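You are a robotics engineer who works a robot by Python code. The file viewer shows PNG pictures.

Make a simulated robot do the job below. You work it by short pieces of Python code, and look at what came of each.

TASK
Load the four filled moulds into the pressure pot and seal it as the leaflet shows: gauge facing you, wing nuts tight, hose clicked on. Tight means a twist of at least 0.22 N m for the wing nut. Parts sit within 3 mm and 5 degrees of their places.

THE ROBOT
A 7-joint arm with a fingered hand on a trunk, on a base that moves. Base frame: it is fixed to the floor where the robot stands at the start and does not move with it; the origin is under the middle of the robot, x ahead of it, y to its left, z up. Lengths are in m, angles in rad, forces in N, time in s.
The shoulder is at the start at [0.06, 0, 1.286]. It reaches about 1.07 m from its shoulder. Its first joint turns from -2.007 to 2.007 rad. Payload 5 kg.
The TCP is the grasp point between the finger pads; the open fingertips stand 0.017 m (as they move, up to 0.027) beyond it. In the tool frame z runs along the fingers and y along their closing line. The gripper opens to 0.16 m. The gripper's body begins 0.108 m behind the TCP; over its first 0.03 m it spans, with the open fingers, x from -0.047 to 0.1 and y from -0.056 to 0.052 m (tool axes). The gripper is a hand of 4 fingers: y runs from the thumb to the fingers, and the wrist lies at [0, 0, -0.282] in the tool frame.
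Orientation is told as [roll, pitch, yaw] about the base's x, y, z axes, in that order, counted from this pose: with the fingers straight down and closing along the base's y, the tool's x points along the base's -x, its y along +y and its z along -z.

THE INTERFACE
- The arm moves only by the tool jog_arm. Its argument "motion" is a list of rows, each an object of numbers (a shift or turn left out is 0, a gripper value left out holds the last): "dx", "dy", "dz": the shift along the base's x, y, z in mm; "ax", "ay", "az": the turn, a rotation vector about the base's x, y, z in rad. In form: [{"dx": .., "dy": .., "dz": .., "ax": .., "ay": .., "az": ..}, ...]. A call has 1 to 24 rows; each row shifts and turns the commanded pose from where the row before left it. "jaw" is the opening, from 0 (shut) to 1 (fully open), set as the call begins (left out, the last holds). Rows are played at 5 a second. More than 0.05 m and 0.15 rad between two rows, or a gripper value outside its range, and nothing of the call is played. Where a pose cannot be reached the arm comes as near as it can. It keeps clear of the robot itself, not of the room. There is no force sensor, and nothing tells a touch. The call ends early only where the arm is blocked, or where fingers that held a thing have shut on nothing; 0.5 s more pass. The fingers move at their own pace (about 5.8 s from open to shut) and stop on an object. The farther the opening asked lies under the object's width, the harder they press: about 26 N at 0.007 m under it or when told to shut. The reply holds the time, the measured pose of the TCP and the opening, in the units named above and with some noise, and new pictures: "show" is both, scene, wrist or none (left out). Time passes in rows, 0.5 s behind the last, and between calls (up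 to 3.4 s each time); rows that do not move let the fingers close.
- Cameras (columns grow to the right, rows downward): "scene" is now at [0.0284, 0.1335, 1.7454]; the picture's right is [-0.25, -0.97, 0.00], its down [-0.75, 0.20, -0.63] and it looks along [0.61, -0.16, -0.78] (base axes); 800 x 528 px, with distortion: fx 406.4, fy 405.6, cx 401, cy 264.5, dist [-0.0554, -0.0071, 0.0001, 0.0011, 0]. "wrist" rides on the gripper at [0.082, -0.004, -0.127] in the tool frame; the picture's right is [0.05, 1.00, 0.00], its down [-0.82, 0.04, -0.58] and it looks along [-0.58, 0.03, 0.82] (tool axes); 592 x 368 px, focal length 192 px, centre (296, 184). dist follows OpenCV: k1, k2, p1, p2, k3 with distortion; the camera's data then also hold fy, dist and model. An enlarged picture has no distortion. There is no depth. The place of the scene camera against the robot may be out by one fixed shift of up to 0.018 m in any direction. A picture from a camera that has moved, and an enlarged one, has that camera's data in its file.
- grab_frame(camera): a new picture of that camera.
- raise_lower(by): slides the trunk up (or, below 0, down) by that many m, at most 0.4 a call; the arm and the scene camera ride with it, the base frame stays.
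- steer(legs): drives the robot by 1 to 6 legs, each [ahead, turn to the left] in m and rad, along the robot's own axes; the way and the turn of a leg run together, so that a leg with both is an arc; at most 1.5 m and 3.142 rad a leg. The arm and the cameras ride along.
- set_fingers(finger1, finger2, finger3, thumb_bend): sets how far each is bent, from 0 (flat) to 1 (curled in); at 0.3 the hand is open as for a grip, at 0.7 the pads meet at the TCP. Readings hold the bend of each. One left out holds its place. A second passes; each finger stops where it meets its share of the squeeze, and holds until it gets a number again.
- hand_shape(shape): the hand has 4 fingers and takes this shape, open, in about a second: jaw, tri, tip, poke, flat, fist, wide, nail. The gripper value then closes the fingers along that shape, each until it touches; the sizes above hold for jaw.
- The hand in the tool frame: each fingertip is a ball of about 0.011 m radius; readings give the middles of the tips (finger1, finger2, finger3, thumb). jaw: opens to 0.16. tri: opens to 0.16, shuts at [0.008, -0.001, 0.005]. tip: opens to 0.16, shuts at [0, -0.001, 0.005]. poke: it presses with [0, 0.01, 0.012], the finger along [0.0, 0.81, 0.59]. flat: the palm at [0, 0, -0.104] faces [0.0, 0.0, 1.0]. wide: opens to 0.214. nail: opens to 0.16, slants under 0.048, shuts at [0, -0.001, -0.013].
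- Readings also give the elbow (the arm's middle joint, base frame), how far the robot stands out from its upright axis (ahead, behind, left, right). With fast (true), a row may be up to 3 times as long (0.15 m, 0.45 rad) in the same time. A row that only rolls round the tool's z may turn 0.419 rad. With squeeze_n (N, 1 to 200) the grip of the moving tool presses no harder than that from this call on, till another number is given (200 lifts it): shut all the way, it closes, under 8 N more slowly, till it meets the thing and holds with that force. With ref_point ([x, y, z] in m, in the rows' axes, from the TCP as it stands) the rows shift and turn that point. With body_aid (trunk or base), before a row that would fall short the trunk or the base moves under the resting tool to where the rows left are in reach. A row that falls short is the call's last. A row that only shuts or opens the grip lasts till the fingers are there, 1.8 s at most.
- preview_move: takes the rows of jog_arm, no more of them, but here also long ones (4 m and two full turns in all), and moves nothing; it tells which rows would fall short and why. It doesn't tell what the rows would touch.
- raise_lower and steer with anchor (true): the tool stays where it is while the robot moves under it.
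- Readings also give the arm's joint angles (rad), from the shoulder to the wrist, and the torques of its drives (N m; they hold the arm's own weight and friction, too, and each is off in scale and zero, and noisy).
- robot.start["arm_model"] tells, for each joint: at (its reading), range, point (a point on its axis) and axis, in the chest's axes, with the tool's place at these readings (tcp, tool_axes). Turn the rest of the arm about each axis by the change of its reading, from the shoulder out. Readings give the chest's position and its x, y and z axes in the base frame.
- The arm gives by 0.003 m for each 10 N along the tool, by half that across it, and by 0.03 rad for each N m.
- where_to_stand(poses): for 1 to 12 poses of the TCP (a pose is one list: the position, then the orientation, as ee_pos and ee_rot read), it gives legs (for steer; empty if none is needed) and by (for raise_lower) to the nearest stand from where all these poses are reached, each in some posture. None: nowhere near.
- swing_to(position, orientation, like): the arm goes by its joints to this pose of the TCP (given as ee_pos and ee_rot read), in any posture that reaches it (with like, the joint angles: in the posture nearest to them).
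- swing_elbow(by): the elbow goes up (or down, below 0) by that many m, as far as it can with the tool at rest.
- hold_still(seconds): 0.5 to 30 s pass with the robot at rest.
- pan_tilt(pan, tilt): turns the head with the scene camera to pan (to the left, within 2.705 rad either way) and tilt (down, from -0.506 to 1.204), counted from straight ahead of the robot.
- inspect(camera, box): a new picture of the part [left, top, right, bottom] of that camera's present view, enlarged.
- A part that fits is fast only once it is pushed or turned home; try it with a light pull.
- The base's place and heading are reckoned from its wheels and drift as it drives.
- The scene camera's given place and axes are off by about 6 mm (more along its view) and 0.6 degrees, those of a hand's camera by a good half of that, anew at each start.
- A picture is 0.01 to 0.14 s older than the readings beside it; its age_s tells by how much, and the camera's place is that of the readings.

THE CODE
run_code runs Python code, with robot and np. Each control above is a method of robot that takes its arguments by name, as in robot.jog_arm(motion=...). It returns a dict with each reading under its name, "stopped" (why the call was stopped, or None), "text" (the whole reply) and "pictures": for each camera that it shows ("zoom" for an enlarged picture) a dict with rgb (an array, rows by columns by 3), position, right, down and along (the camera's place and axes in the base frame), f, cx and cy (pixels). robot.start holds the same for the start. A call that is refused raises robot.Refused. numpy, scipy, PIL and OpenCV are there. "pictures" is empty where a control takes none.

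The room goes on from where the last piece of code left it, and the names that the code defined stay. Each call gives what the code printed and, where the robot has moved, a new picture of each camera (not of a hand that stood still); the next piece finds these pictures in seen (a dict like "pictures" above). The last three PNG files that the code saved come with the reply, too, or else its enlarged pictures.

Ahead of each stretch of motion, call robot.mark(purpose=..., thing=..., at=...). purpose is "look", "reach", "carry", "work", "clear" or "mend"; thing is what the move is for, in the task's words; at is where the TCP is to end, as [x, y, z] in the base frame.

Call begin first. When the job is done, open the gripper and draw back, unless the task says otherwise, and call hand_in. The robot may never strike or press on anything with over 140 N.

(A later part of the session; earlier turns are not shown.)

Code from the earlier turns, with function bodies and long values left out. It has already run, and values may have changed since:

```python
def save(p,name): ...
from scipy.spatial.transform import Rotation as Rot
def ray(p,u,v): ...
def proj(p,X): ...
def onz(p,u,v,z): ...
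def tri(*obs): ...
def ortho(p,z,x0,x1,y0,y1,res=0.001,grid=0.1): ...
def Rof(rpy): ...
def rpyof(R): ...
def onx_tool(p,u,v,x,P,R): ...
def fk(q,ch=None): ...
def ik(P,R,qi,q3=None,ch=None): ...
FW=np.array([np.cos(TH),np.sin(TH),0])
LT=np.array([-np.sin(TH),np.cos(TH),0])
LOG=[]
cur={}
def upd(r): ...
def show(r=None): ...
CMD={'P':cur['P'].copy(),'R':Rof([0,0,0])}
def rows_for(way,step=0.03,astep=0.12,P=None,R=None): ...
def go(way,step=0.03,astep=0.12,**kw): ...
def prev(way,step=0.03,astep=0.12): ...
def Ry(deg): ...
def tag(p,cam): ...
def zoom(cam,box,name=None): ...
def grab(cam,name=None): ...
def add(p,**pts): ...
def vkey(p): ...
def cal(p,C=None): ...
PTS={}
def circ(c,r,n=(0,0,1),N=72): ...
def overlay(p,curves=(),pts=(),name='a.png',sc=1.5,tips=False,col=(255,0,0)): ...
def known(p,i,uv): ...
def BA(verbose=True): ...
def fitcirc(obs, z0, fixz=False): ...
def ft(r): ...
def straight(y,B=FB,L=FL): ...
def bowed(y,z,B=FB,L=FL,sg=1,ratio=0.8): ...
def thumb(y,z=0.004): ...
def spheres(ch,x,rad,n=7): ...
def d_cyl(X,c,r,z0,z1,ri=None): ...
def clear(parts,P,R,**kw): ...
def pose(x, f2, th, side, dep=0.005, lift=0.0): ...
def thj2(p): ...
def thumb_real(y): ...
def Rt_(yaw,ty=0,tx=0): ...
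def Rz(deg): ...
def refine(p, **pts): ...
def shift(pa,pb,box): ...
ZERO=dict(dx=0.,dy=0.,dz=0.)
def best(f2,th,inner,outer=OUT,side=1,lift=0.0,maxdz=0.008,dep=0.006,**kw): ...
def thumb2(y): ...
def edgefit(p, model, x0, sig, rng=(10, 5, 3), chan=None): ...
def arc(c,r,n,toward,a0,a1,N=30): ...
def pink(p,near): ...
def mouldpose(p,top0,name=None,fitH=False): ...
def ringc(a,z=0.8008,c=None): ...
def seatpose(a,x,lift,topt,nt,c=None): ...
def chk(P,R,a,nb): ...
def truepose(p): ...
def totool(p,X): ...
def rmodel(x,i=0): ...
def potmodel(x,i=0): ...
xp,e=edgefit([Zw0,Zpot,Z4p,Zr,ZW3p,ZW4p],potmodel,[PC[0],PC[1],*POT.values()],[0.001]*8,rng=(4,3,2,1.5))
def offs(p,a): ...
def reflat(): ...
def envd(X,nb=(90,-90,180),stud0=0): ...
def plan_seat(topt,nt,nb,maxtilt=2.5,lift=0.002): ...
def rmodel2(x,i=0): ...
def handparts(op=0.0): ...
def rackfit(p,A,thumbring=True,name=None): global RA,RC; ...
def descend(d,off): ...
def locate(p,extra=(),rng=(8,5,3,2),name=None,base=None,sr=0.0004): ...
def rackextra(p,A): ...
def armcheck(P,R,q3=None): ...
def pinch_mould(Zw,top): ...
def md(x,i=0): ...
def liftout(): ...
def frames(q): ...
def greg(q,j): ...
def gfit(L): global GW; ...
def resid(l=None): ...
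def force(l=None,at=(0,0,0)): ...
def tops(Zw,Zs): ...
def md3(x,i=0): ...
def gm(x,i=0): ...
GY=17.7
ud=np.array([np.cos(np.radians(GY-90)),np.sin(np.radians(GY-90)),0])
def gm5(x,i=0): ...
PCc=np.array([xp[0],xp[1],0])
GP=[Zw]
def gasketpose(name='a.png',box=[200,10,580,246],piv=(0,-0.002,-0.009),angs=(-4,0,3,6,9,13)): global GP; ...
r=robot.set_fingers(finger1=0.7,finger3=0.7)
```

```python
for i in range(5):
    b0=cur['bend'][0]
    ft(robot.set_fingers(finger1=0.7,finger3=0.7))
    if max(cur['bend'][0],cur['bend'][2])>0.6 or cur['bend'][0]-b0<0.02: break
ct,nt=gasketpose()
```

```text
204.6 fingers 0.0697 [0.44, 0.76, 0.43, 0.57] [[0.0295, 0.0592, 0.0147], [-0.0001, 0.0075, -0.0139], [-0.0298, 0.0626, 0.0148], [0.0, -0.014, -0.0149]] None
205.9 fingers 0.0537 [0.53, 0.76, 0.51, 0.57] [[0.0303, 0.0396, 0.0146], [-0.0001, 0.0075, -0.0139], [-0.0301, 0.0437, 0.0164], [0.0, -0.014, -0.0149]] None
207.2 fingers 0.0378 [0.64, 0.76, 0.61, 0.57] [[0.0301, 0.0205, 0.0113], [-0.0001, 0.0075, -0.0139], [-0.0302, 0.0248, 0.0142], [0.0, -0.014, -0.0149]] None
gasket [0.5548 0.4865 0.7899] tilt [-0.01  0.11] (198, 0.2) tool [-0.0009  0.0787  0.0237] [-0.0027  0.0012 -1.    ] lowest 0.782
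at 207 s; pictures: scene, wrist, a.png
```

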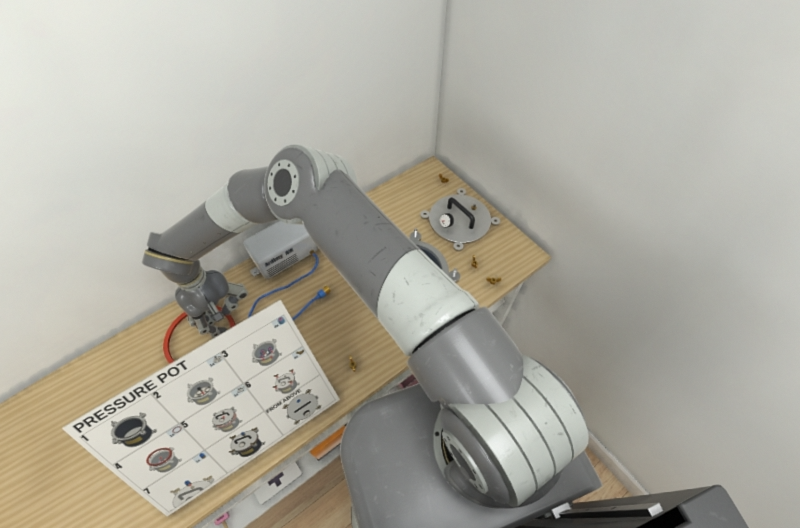

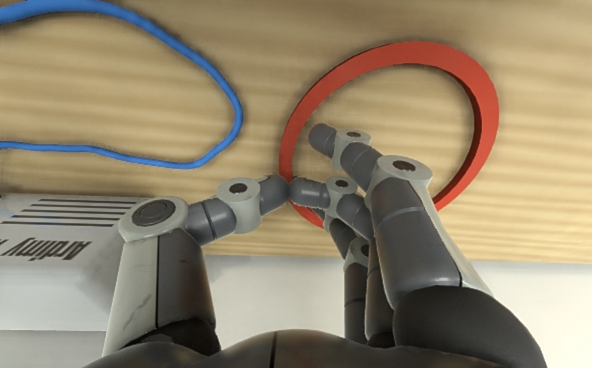

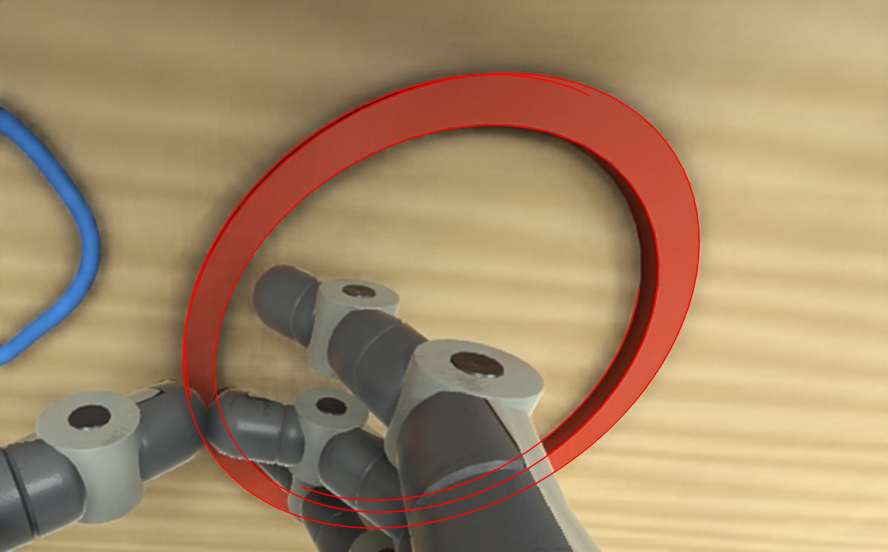

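```python
T=set();F=set()
for l in LOG:
    if l.get('shape') in('fingers','wide','jaw'):
        b=l['bend'];t=l['fingertips']
        if b[3]<0.45: T.add((b[3],t[3][1],t[3][2],l['shape']))
        if b[0]<0.45: F.add((b[0],t[0][1],t[0][2],l['shape']))
for x in sorted(T): print('T',x)
for x in sorted(F): print('F',x)
print([ (l['clock'],l['shape']) for l in LOG if l.get('shape')=='wide'])
```

```text
T (0.25, -0.0958, 0.0029, 'fingers')
T (0.29, -0.0532, 0.0177, 'fingers')
T (0.29, -0.0518, 0.017, 'fingers')
T (0.29, -0.0509, 0.0171, 'fingers')
T (0.3, -0.098, 0.0022, 'fingers')
T (0.3, -0.0974, 0.0017, 'fingers')
T (0.3, -0.0972, 0.002, 'fingers')
T (0.3, -0.0969, 0.0017, 'fingers')
T (0.3, -0.0963, 0.0025, 'fingers')
T (0.3, -0.0962, 0.0032, 'fingers')
T (0.3, -0.0958, 0.0034, 'fingers')
T (0.3, -0.0956, 0.003, 'fingers')
T (0.3, -0.0955, 0.0031, 'fingers')
T (0.3, -0.0946, 0.0043, 'fingers')
T (0.3, -0.0923, 0.0037, 'jaw')
T (0.3, -0.0671, 0.0144, 'fingers')
T (0.3, -0.0478, 0.017, 'fingers')
T (0.3, 0.006, 0.0099, 'fingers')
T (0.31, -0.0979, 0.002, 'fingers')
T (0.31, -0.0961, 0.0011, 'fingers')
T (0.31, -0.091, 0.0059, 'fingers')
T (0.31, -0.0807, 0.0095, 'fingers')
T (0.31, -0.0349, 0.0171, 'fingers')
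T (0.32, -0.0879, 0.0062, 'jaw')
T (0.32, -0.081, 0.0094, 'fingers')
T (0.32, -0.0799, 0.0082, 'fingers')
T (0.32, -0.0786, 0.0096, 'fingers')
T (0.32, -0.0784, 0.0099, 'fingers')
T (0.32, -0.0234, 0.0143, 'fingers')
T (0.33, -0.0259, 0.0148, 'fingers')
T (0.33, -0.0234, 0.0143, 'fingers')
T (0.34, -0.0706, 0.012, 'fingers')
T (0.35, -0.0372, 0.0143, 'fingers')
T (0.36, -0.0169, 0.0082, 'fingers')
T (0.37, -0.01, 0.0065, 'fingers')
T (0.39, -0.0785, 0.0035, 'fingers')
T (0.39, -0.0662, 0.0036, 'jaw')
F (0.02, 0.1234, -0.0137, 'fingers')
F (0.29, 0.0918, 0.006, 'jaw')
F (0.29, 0.0919, 0.0064, 'fingers')
F (0.3, 0.0901, 0.0067, 'fingers')
F (0.3, 0.0903, 0.0068, 'jaw')
F (0.3, 0.0903, 0.0069, 'fingers')
F (0.3, 0.0903, 0.0073, 'fingers')
F (0.3, 0.0914, 0.0053, 'fingers')
F (0.36, 0.0728, 0.015, 'fingers')
F (0.36, 0.0732, 0.0149, 'fingers')
F (0.36, 0.0742, 0.0151, 'fingers')
F (0.36, 0.0771, 0.0122, 'fingers')
F (0.37, 0.0704, 0.0155, 'fingers')
F (0.38, 0.0688, 0.016, 'fingers')
F (0.38, 0.0718, 0.0133, 'fingers')
F (0.39, 0.0656, 0.0173, 'fingers')
F (0.39, 0.0661, 0.0175, 'fingers')
F (0.39, 0.0722, 0.0072, 'jaw')
F (0.4, 0.0651, 0.0172, 'fingers')
F (0.41, 0.0608, 0.0182, 'fingers')
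F (0.41, 0.0618, 0.0174, 'fingers')
F (0.41, 0.062, 0.0185, 'fingers')
F (0.41, 0.0626, 0.0187, 'fingers')
F (0.42, 0.0611, 0.0181, 'fingers')
F (0.43, 0.0571, 0.0187, 'fingers')
F (0.44, 0.0538, 0.0179, 'fingers')
F (0.44, 0.0592, 0.0147, 'fingers')
[]
at 207 s; pictures: none, as the robot has not moved
```

```python
GC=np.array([0.5548,0.4865])
robot.mark(purpose='mend',thing='gasket',at=[0.5548,0.4865,0.79])
go([(np.array([*GC,0.828]),Ry(GY))])
ft(robot.hand_shape(shape='wide'))
go([(np.array([*GC,0.808]),Ry(GY),0.01)],jaw=0.93,squeeze_n=6)
ct,nt=gasketpose(box=[100,10,480,246],piv=(0,-0.0854,0.018),angs=(0,))
```

```text
t 208.3 P [0.5547 0.486  0.8262] rpy [ 0.   0.1 17.5] w 0.033 stopped None
 q [-0.396  1.464  0.805  1.035 -1.339  1.176 -0.976] tau [ -2.51 -31.18  10.17  -5.68  -0.1   -0.12  -0.08] bend [0.67, 0.76, 0.65, 0.57] tips [[0.0296, 0.0141, 0.0083], [-0.0001, 0.0075, -0.0139], [-0.0294, 0.0173, 0.0109], [0.0, -0.014, -0.0149]] chest [-0.0001, 0.0002, 1.2881]
 err mm [-0.1 -0.5 -1.8] deg [-0.03  0.11 -0.17]
209.2 wide 0.1633 [0.17, 0.17, 0.13, 0.35] [[0.03, 0.1086, -0.0046], [0.0, 0.1079, -0.0055], [-0.03, 0.1131, -0.006], [-0.0004, -0.1134, -0.0119]] None
t 210.3 P [0.5567 0.4863 0.8065] rpy [ 0.1 -0.1 17.6] w 0.2011 stopped None
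 q [-0.408  1.501  0.796  1.004 -1.337  1.155 -0.979] tau [ -2.02 -30.96   9.45  -5.33  -0.05  -0.2   -0.06] bend [0.15, 0.15, 0.15, 0.0] tips [[0.0302, 0.1092, -0.007], [-0.0002, 0.1107, -0.0064], [-0.0298, 0.1108, -0.0074], [0.0001, -0.1132, -0.0097]] chest [-0.0002, 0.0004, 1.2881]
 err mm [ 1.9 -0.2 -1.5] deg [ 0.07 -0.04 -0.05]
gasket [0.5553 0.4861 0.79  ] tilt [0.01 0.11] (239, 0.24) tool [-0.001  -0.0011  0.0166] [ 0.0007  0.0013 -1.    ] lowest 0.7821
at 210 s; pictures: scene, wrist, a.png
```

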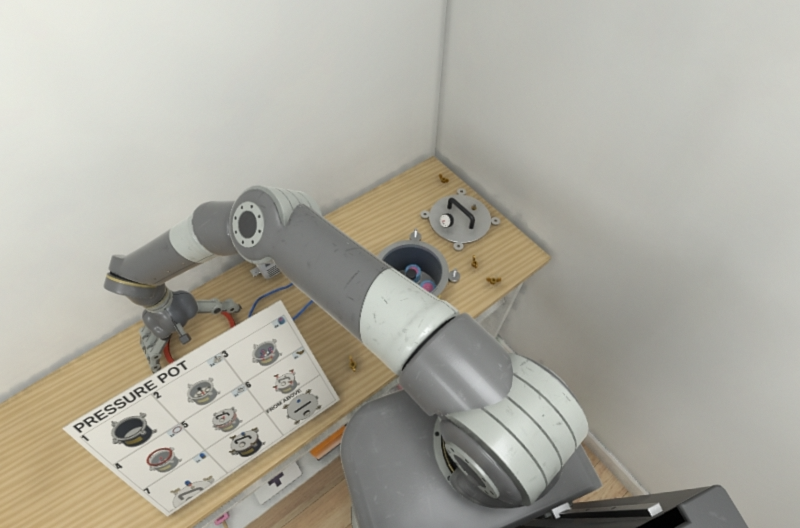

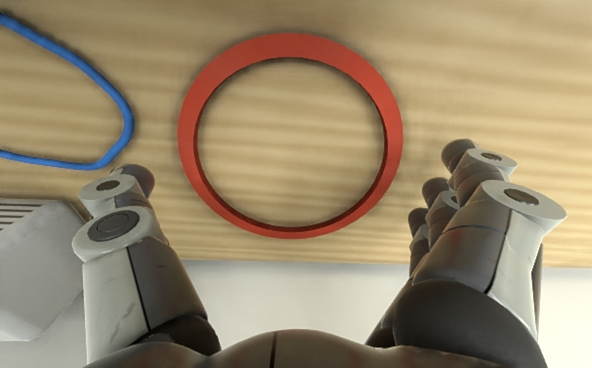

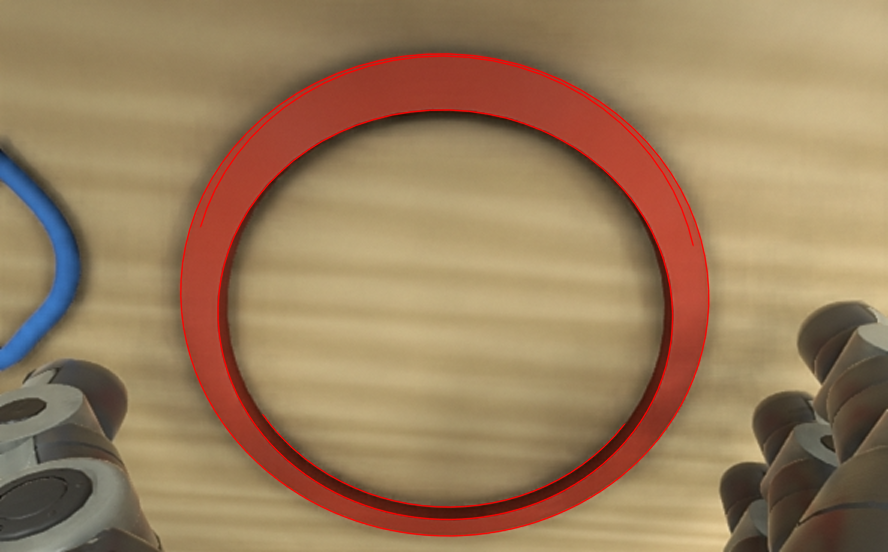

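```python
gax=np.array([np.cos(np.radians(GY)),np.sin(np.radians(GY)),0])
RW=Rot.from_rotvec(gax*np.radians(0.6)).as_matrix()@Ry(GY)
go([(np.array([0.5556,0.4866,0.794]),RW,0.007)],jaw=0.88)
print(force())
ct,nt=gasketpose(box=[100,10,480,300],piv=(0,-0.0854,0.003),angs=(0,))
```

```text
t 211.4 P [0.5538 0.4854 0.7915] rpy [ 0.7  0.2 17.5] w 0.1922 stopped None
 q [-0.405  1.527  0.792  0.993 -1.333  1.131 -0.979] tau [ -2.44 -31.08  10.44  -5.19   0.06  -0.14  -0.08] bend [0.21, 0.21, 0.2, 0.09] tips [[0.0306, 0.1037, -0.0023], [0.0003, 0.1027, -0.0028], [-0.0298, 0.1037, -0.0032], [0.0006, -0.1026, -0.0035]] chest [-0.0001, 0.0002, 1.2881]
 err mm [-1.8 -1.2 -2.5] deg [ 0.03  0.19 -0.17]
(array([ 0.1, -0. , -0.7]), 1.9)
gasket [0.5545 0.4864 0.7883] tilt [0.04 0.09] (240, 0.23) tool [-0.0028 -0.0002  0.0016] [ 0.0024  0.0132 -0.9999] lowest 0.7804
at 211 s; pictures: scene, wrist, a.png
```

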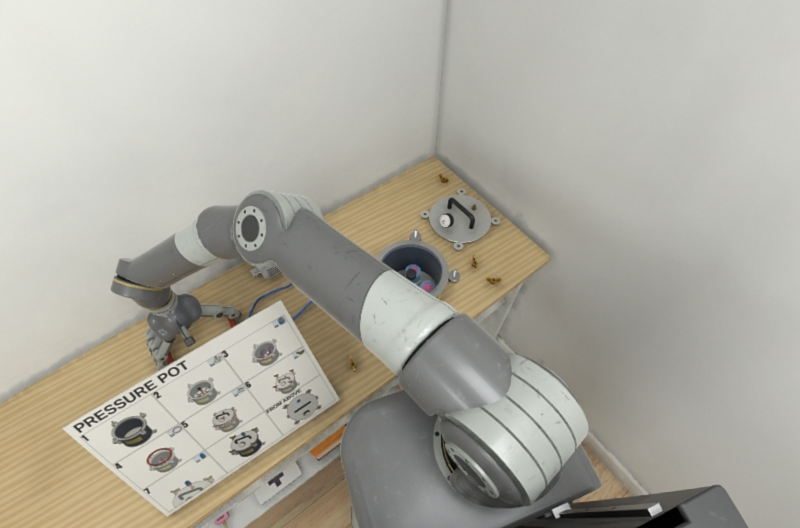

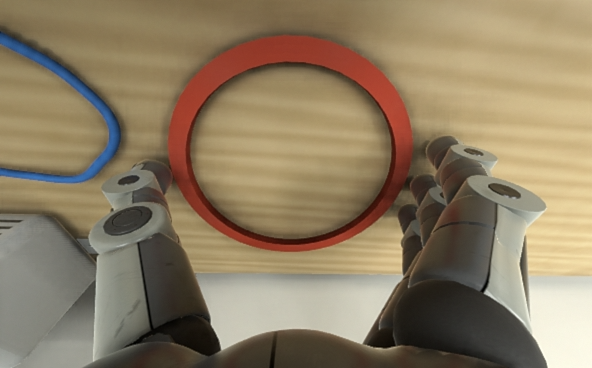

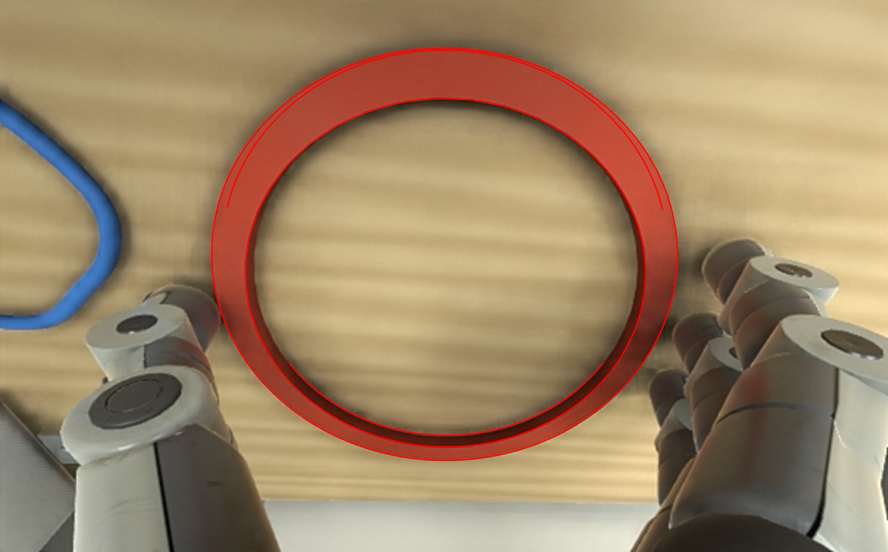

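```python
RW=Rot.from_rotvec(gax*np.radians(0.2)).as_matrix()@Ry(GY)
go([(CMD['P']+gax*0.002+np.array([0,0,-0.004]),RW)])
print(force())
r=robot.jog_arm(motion=[ZERO],jaw=0.0,squeeze_n=6); ft(r); print(force(),cur['P'])
ct,nt=gasketpose(box=[100,10,480,300],piv=(0,-0.0854,-0.001),angs=(0,))
```

```text
t 212.1 P [0.555  0.4865 0.789 ] rpy [ 0.2 -0.2 17.5] w 0.1887 stopped None
 q [-0.419  1.536  0.787  0.97  -1.335  1.134 -0.981] tau [ -2.28 -30.29   9.27  -5.4   -0.04  -0.22  -0.11] bend [0.2, 0.19, 0.19, 0.07] tips [[0.0295, 0.104, -0.0013], [0.0003, 0.1053, -0.0026], [-0.0301, 0.1049, -0.0029], [0.0002, -0.1061, -0.0046]] chest [-0.0002, 0.0005, 1.2881]
 err mm [-2.5053 -0.7081 -1.    ] deg [ 0.04 -0.23 -0.17]
(array([-0.4,  0. ,  1.3]), 1.1)
214.1 wide 0.1722 [0.27, 0.24, 0.27, 0.21] [[0.0299, 0.0949, 0.0044], [0.0, 0.0989, 0.0001], [-0.0308, 0.0939, 0.0049], [0.0003, -0.1005, -0.0003]] None
(array([-0.6,  0.8,  6.4]), 1.0) [0.5562 0.4872 0.7926]
gasket [0.5556 0.487  0.79  ] tilt [ 0.42 -0.3 ] (227, 0.23) tool [ 0.0009 -0.0002  0.0015] [-0.009   0.0051 -0.9999] lowest 0.7815
at 214 s; pictures: scene, wrist, a.png
```

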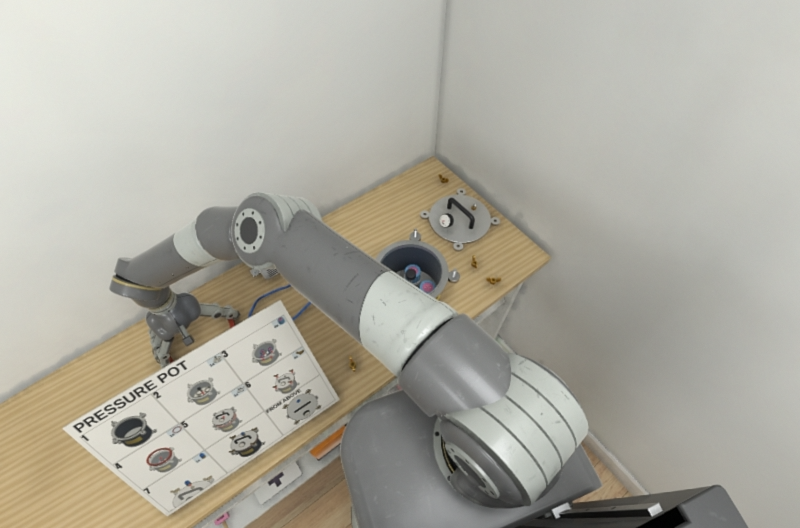

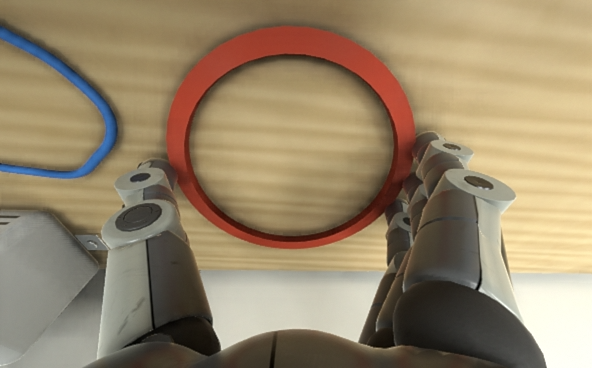

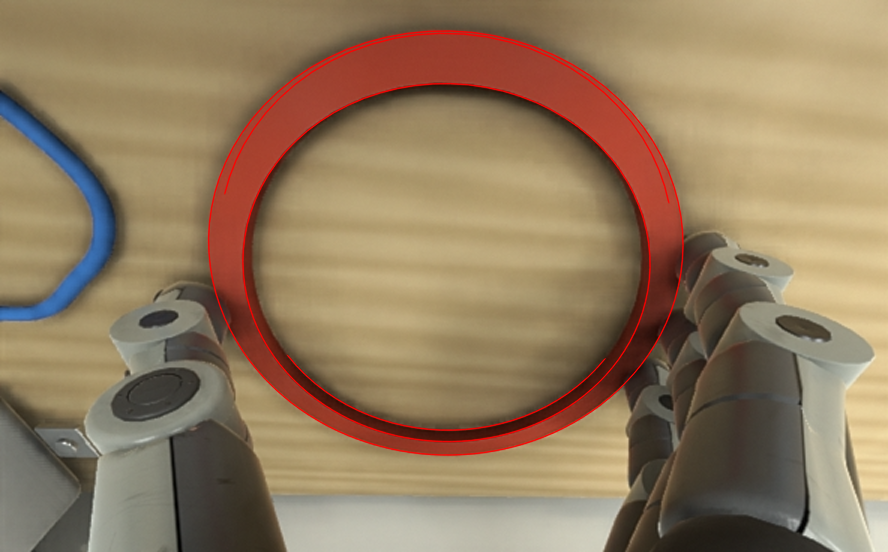

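```python
robot.mark(purpose='carry',thing='gasket',at=[float(PCc[0]),float(PCc[1]),0.911])
go([(CMD['P']+np.array([0,0,0.024]),Ry(GY),0.008)])
print(force())
ct,nt=gasketpose(box=[100,10,480,300],piv=(0,-0.0854,0.002),angs=(0,))
```

```text
t 215.2 P [0.5577 0.4867 0.8107] rpy [ 0.2 -0.1 17.5] w 0.1727 stopped None
 q [-0.408  1.489  0.789  1.004 -1.323  1.155 -0.986] tau [ -3.13 -30.98   9.76  -6.35   0.04  -0.1   -0.1 ] bend [0.28, 0.24, 0.28, 0.21] tips [[0.0296, 0.0936, 0.0043], [0.0, 0.0989, 0.0001], [-0.0308, 0.0939, 0.0049], [0.0003, -0.1005, -0.0003]] chest [0.0009, 0.0006, 1.2885]
 err mm [ 0.1947 -0.5081 -3.3   ] deg [ 0.25 -0.04 -0.17]
(array([-0. ,  0. , -0.4]), 1.7)
gasket [0.5561 0.4865 0.81  ] tilt [-0.33 -0.21] (221, 0.21) tool [ 0.0008 -0.0007  0.0017] [ 0.0045  0.0025 -1.    ] lowest 0.8016
at 215 s; pictures: scene, wrist, a.png
```

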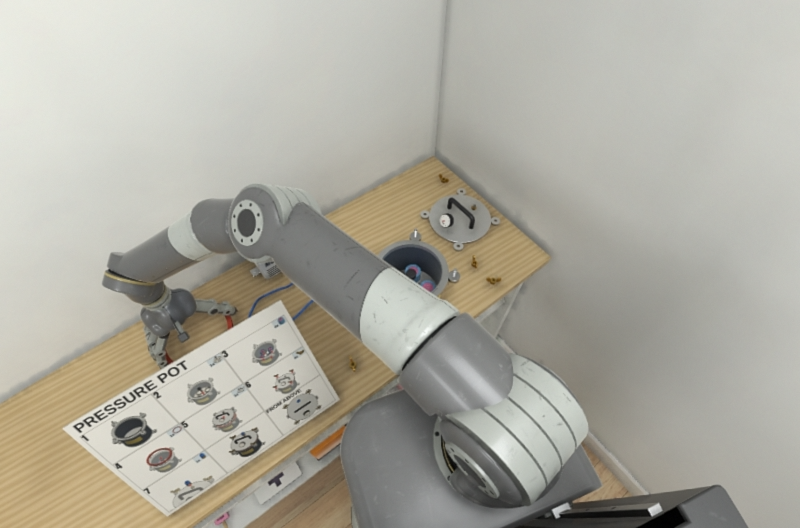

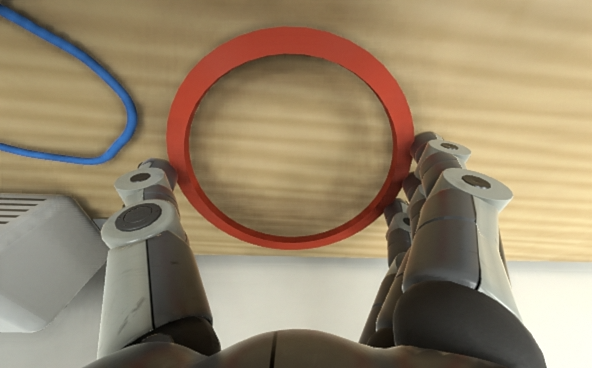

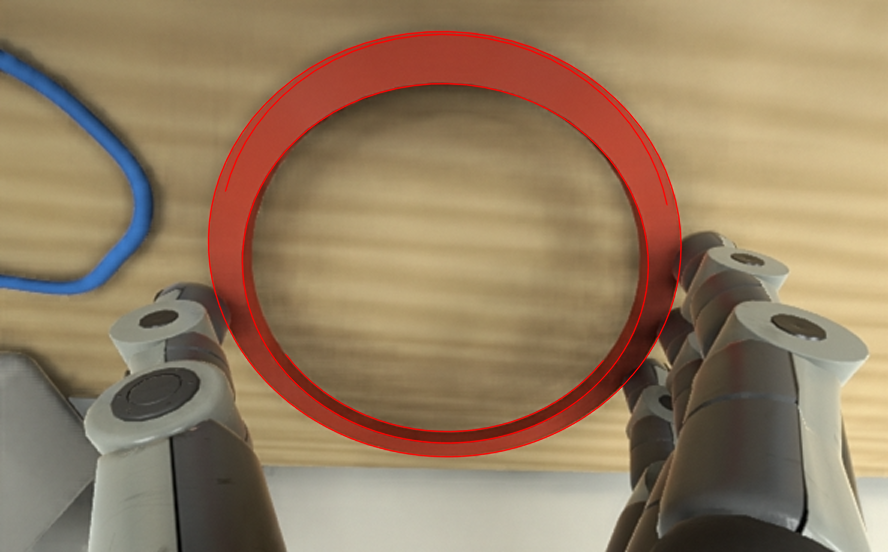

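```python
def B(f,l,z): return np.array([*(np.array(FW)[:2]*f+np.array(LT)[:2]*l),z])
way=[(B(0.662,0.30,0.88),None),(B(0.655,0.22,0.93),None),(B(0.64,0.09,0.96),None),(B(0.57,-0.05,0.968),None),(B(0.485,-0.16,0.966),None),(np.array([PCc[0],PCc[1],0.957]),None,0.015),(np.array([PCc[0],PCc[1],0.926]),None,0.012)]
print(prev(way))
```

```text
every row is in reach
fingertips at the last pose, as now bent (base frame): [[0.437, 0.025, 0.92], [0.465, 0.038, 0.924], [0.495, 0.043, 0.921], [0.525, -0.151, 0.925]]
None
at 215 s; pictures: scene, wrist
```

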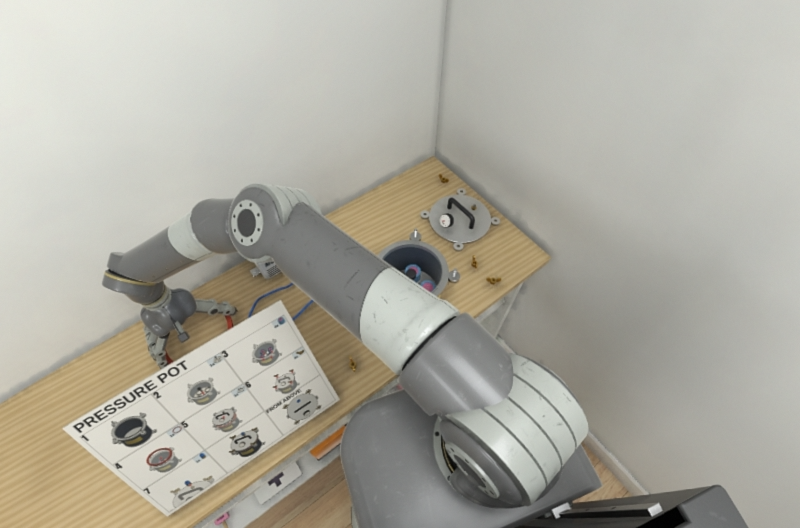

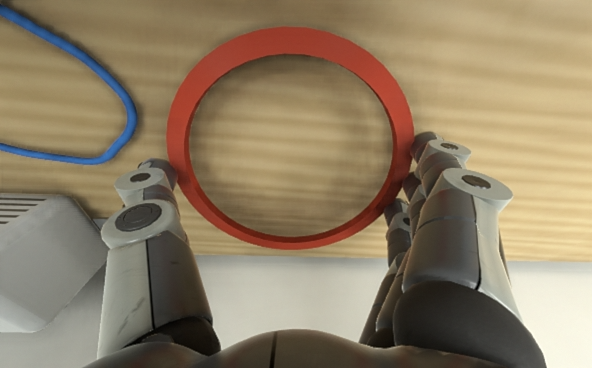

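```python
go(way,step=0.045)
print(force())
ct,nt=gasketpose(None,box=[100,10,480,300],piv=(0,-0.0854,0.002),angs=(0,))
Z=GP[0]; save(Z,'a.png'); Zs=zoom('scene',[345,235,478,323],'b.png')
```

```text
t 220.0 P [ 0.4953 -0.0568  0.9262] rpy [ 0.   0.1 17.6] w 0.17 stopped None
 q [ 0.834  0.894  0.81   2.135 -1.365  0.771 -1.26 ] tau [ -2.47 -19.49   8.96  -3.58  -0.07  -0.17  -0.08] bend [0.28, 0.25, 0.29, 0.19] tips [[0.03, 0.093, 0.0039], [0.0002, 0.0986, 0.0019], [-0.0297, 0.0914, 0.0049], [0.0001, -0.1012, -0.0008]] chest [-0.0003, -0.0, 1.2879]
 err mm [ 0.6262 -0.3807  0.2   ] deg [-0.03  0.11 -0.11]
(array([-0.4,  0.2,  1.3]), 1.1)
gasket [ 0.4942 -0.057   0.9248] tilt [0.19 0.27] (227, 0.23) tool [ 0.0008 -0.0014  0.0014] [ 0.0002  0.0033 -1.    ] lowest 0.9166
at 220 s; pictures: scene, wrist, a.png, b.png
```

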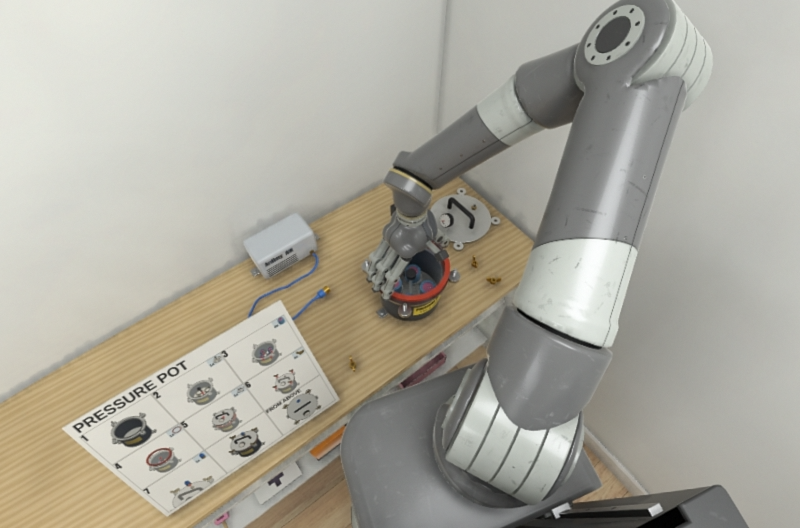

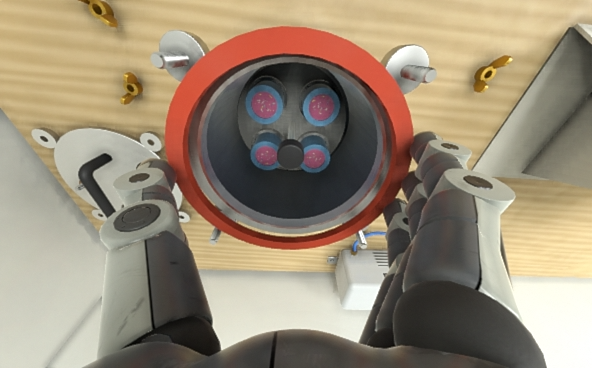

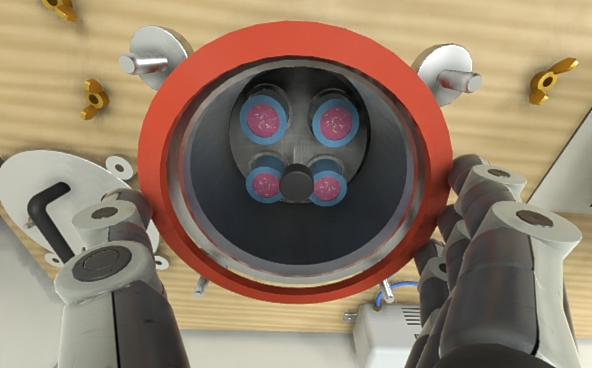

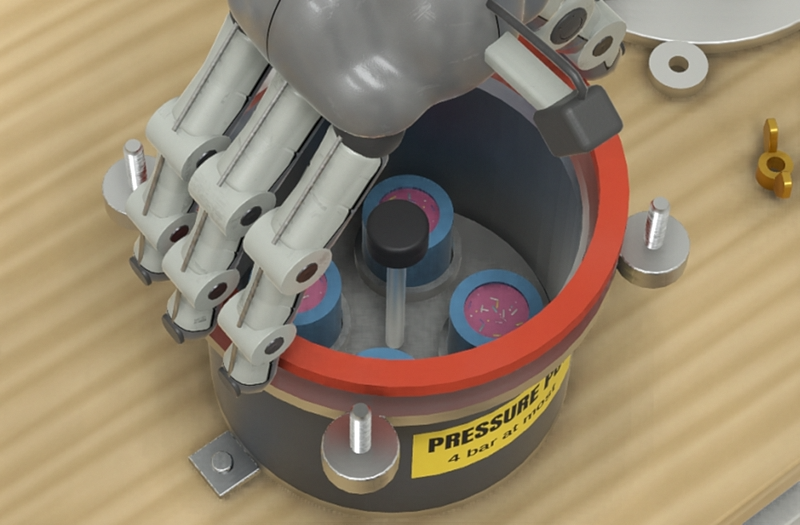

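```python
print(xp)
Zg=Z
overlay(Zg,potmodel(xp),name='a.png',sc=2)
ZN1w=zoom('wrist',[450,48,538,103],'b.png'); ZN23w=zoom('wrist',[30,0,200,106],'c.png')
```

```text
[ 0.4947 -0.0564  0.0919  0.902   0.0757  0.9059  0.0147  0.9014]
at 220 s; pictures: a.png, b.png, c.png
```

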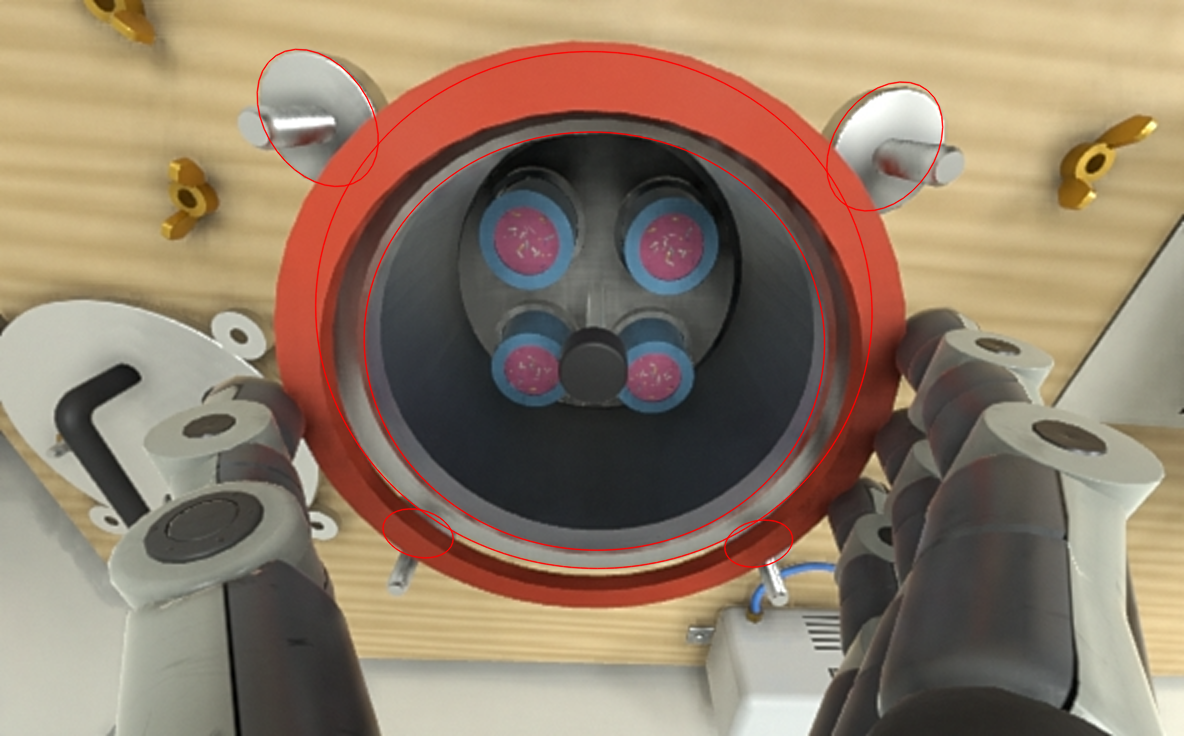

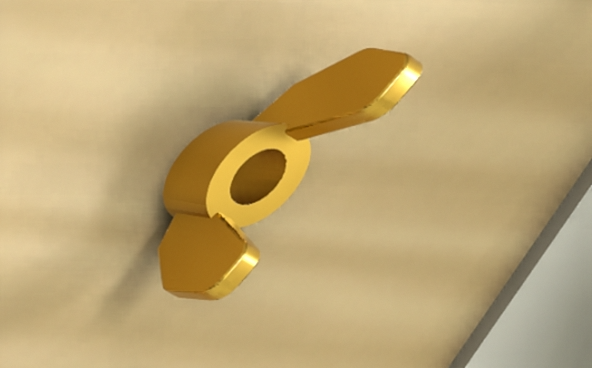

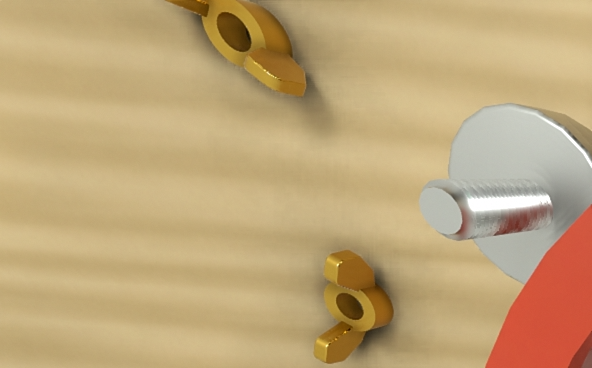

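```python
up=np.array([0,0,1.])
def earc(k,z=None,r=None,a=100):
    o=np.array([*(PTS[k][:2]-xp[:2]),0]); return arc(np.array([*PTS[k][:2],xp[7] if z is None else z]),xp[6] if r is None else r,up,o,-a,a)
def pm2(x,i=0):
    c=np.array([xp[0],xp[1],0])
    return [q+x for q in [circ(c+up*xp[5],xp[4],N=150),arc(c+up*xp[3],xp[2],up,gax,-30,30),earc('sFL'),earc('sFR')]]
d,e=edgefit(Zg,pm2,np.zeros(3),[0.002]*3,rng=(4,3,2)); print(d,e)
g,e=edgefit([Zg],gm5,[0.4942,-0.057,0.9248,0,0],[0.004,0.004,0.004,0.05,0.05],rng=(5,3,2)); print(g,e)
print('gasket - pot mm',(g[:3]-d-np.array([xp[0],xp[1],xp[3]]))*1000)
```

```text
[0.0001 0.001  0.002 ] (208, 0.74)
[ 0.4942 -0.057   0.9248  0.0034  0.0045] (227, 0.23)
gasket - pot mm [-0.5501 -1.588  20.8404]
at 220 s; pictures: none, as the robot has not moved
```

```python
Za=zoom('wrist',[140,20,440,206]); Zb=zoom('wrist',[160,100,420,262])
d,e=edgefit([Za,Zb],pm2,np.zeros(3),[0.002]*3,rng=(5,3,2)); print(d,e)
GP=[Za,Zb]; g,e=edgefit(GP,gm5,[0.4942,-0.057,0.9248,0,0],[0.004,0.004,0.004,0.05,0.05],rng=(5,3,2)); print(g,e)
print('gasket - pot mm',(g[:3]-d-np.array([xp[0],xp[1],xp[3]]))*1000)
overlay(Za,pm2(d),name='a.png',sc=2); overlay(Zb,pm2(d),name='b.png',sc=2)
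```

```text
[-0.0001  0.0009  0.0005] (284, 0.2)
[ 0.4942 -0.0569  0.9249  0.0021  0.0029] (286, 0.25)
gasket - pot mm [-0.3256 -1.3963 22.4583]
at 220 s; pictures: a.png, b.png
```

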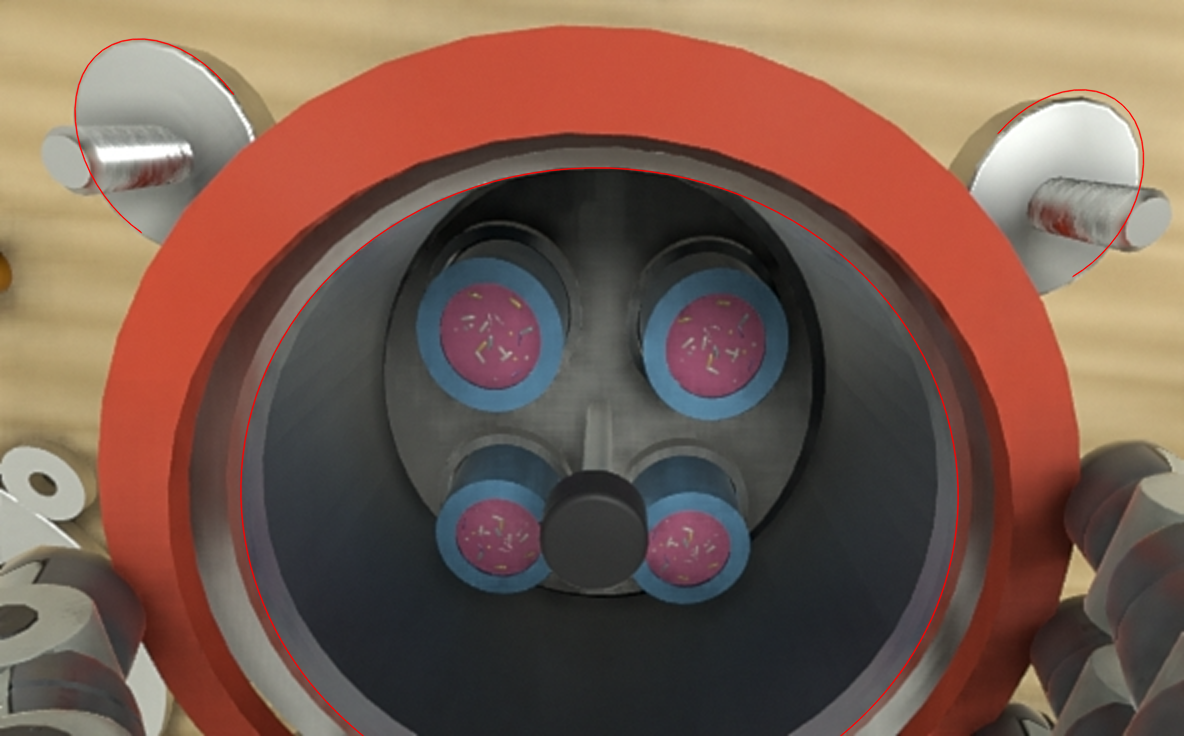

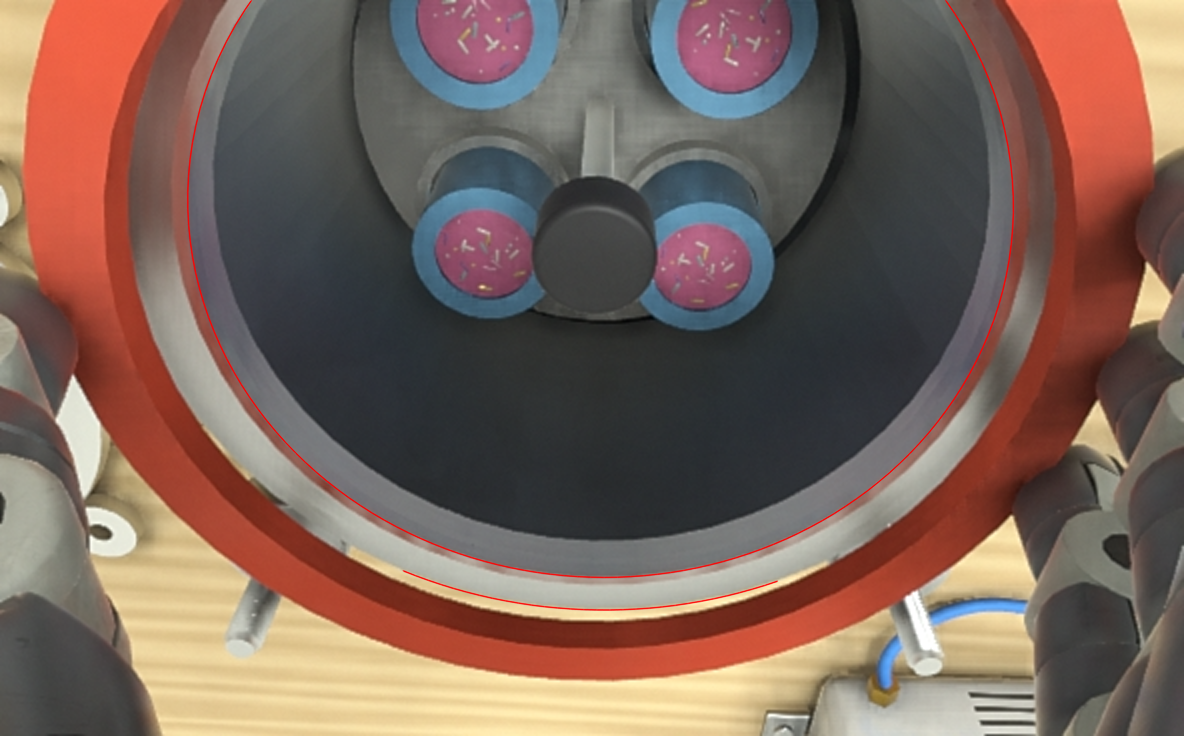

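```python
go([(CMD['P']+np.array([0.0003,0.0014,-0.009]),None,0.005)])
def gcheck(z):
    global GP
    Za=zoom('wrist',[140,20,440,206]); Zb=zoom('wrist',[160,100,420,262])
    m=lambda x,i=0:[pm2(x)[j] for j in (0,2,3)]
    d,e=edgefit([Za,Zb],m,np.zeros(3),[0.002]*3,rng=(5,3,2)); print(d,e)
    GP=[Za,Zb]; g,e=edgefit(GP,gm5,[xp[0],xp[1],z,0,0],[0.004,0.004,0.004,0.05,0.05],rng=(7,5,3,2)); print(g,e)
    o=g[:3]-d-np.array([xp[0],xp[1],xp[3]]); print('gasket - pot mm',o*1000)
    overlay(Za,m(d)+gm5(g,0),name='a.png',sc=2); overlay(Zb,m(d)+gm5(g,1),name='b.png',sc=2); return o
o=gcheck(0.916)
```

```text
t 220.7 P [ 0.495  -0.0546  0.9173] rpy [ 0.   0.1 17.6] w 0.17 stopped None
 q [ 0.815  0.913  0.789  2.128 -1.386  0.756 -1.234] tau [ -2.81 -19.92   9.58  -3.47   0.06  -0.15  -0.07] bend [0.28, 0.25, 0.29, 0.19] tips [[0.03, 0.093, 0.0039], [0.0002, 0.0986, 0.0019], [-0.0297, 0.0914, 0.0049], [0.0001, -0.1012, -0.0008]] chest [-0.0005, -0.0001, 1.2879]
 err mm [0.0262 0.4193 0.3   ] deg [-0.03  0.11 -0.11]
[-0.0008  0.0004  0.0002] (249, 0.24)
[ 0.4938 -0.0559  0.9142  0.0005  0.0034] (282, 0.23)
gasket - pot mm [-0.0412  0.1346 12.0283]
at 221 s; pictures: scene, wrist, a.png, b.png
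```

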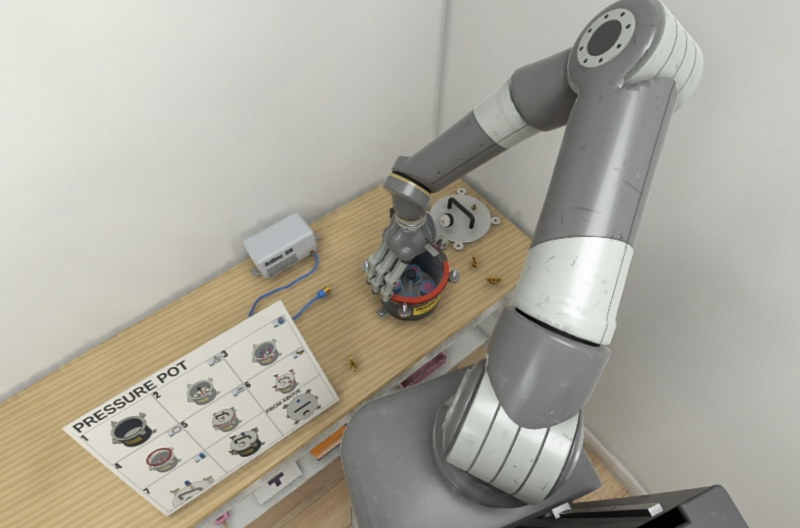

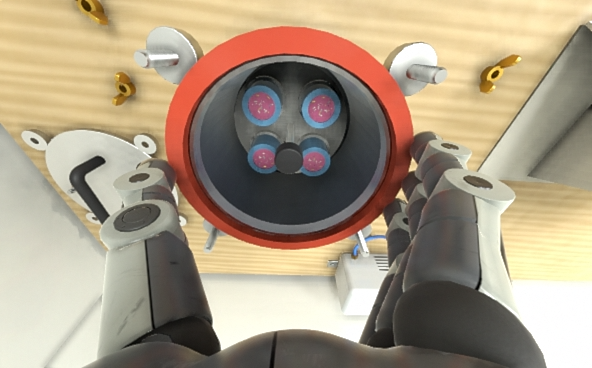

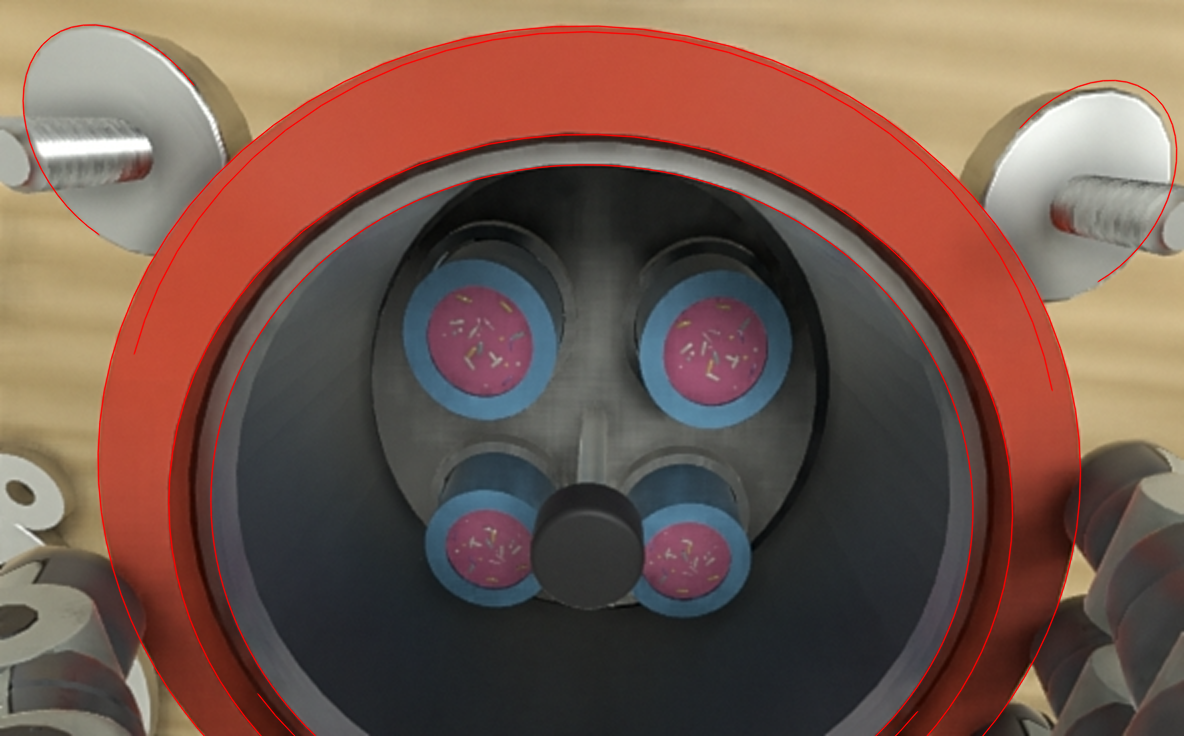

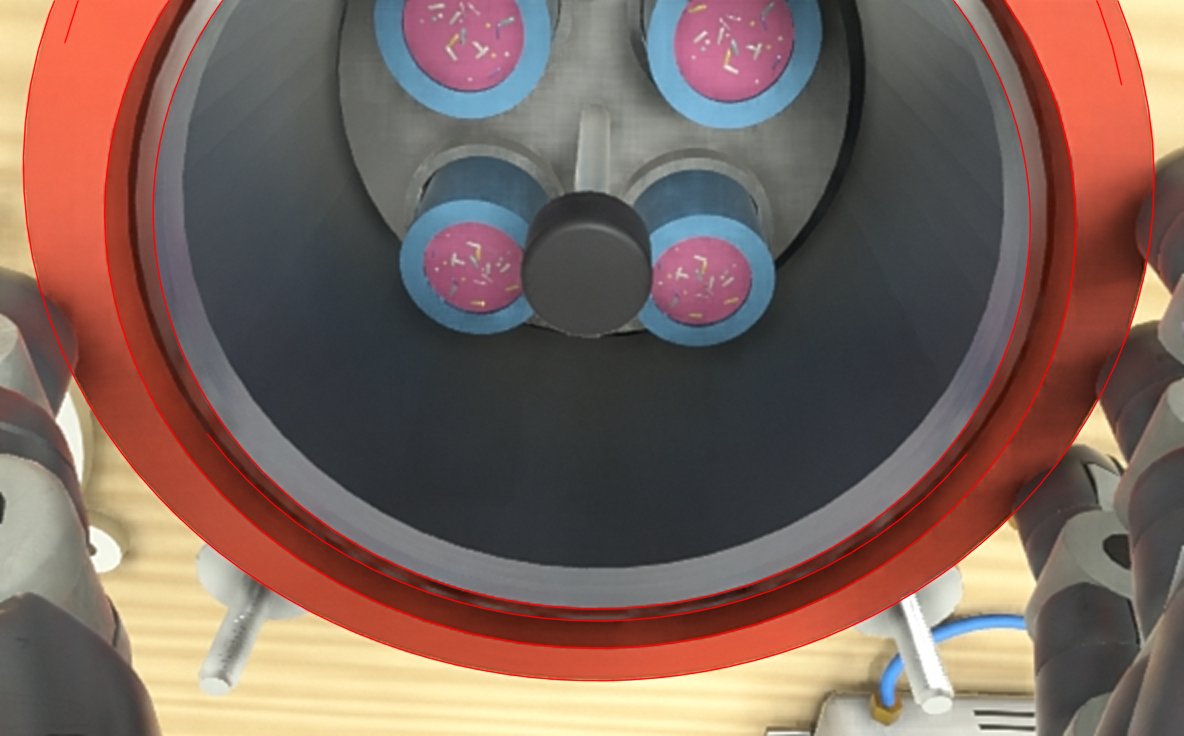

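```python
go([(CMD['P']+np.array([0,0,-0.0052]),None,0.003)]); print(force())
o=gcheck(0.910)
```

```text
t 221.3 P [ 0.4949 -0.0541  0.9125] rpy [-0.1  0.1 17.6] w 0.17 stopped None
 q [ 0.806  0.918  0.778  2.128 -1.396  0.749 -1.218] tau [ -3.21 -19.11   8.78  -2.55  -0.02  -0.18  -0.13] bend [0.28, 0.25, 0.29, 0.19] tips [[0.0294, 0.0929, 0.0049], [0.0002, 0.0986, 0.0019], [-0.0297, 0.0914, 0.0049], [0.0001, -0.1012, -0.0008]] chest [-0.0006, -0.0002, 1.2879]
 err mm [-0.0738  0.9193  0.7   ] deg [-0.09  0.09 -0.11]
(array([ 0. , -0.5,  2.9]), 1.5)
[-0.0011 -0.0001 -0.0005] (240, 0.24)
[ 0.4933 -0.0556  0.9096 -0.0052  0.0023] (286, 0.22)
gasket - pot mm [-0.2238  0.9437  8.1823]
at 221 s; pictures: scene, wrist, a.png, b.png
```

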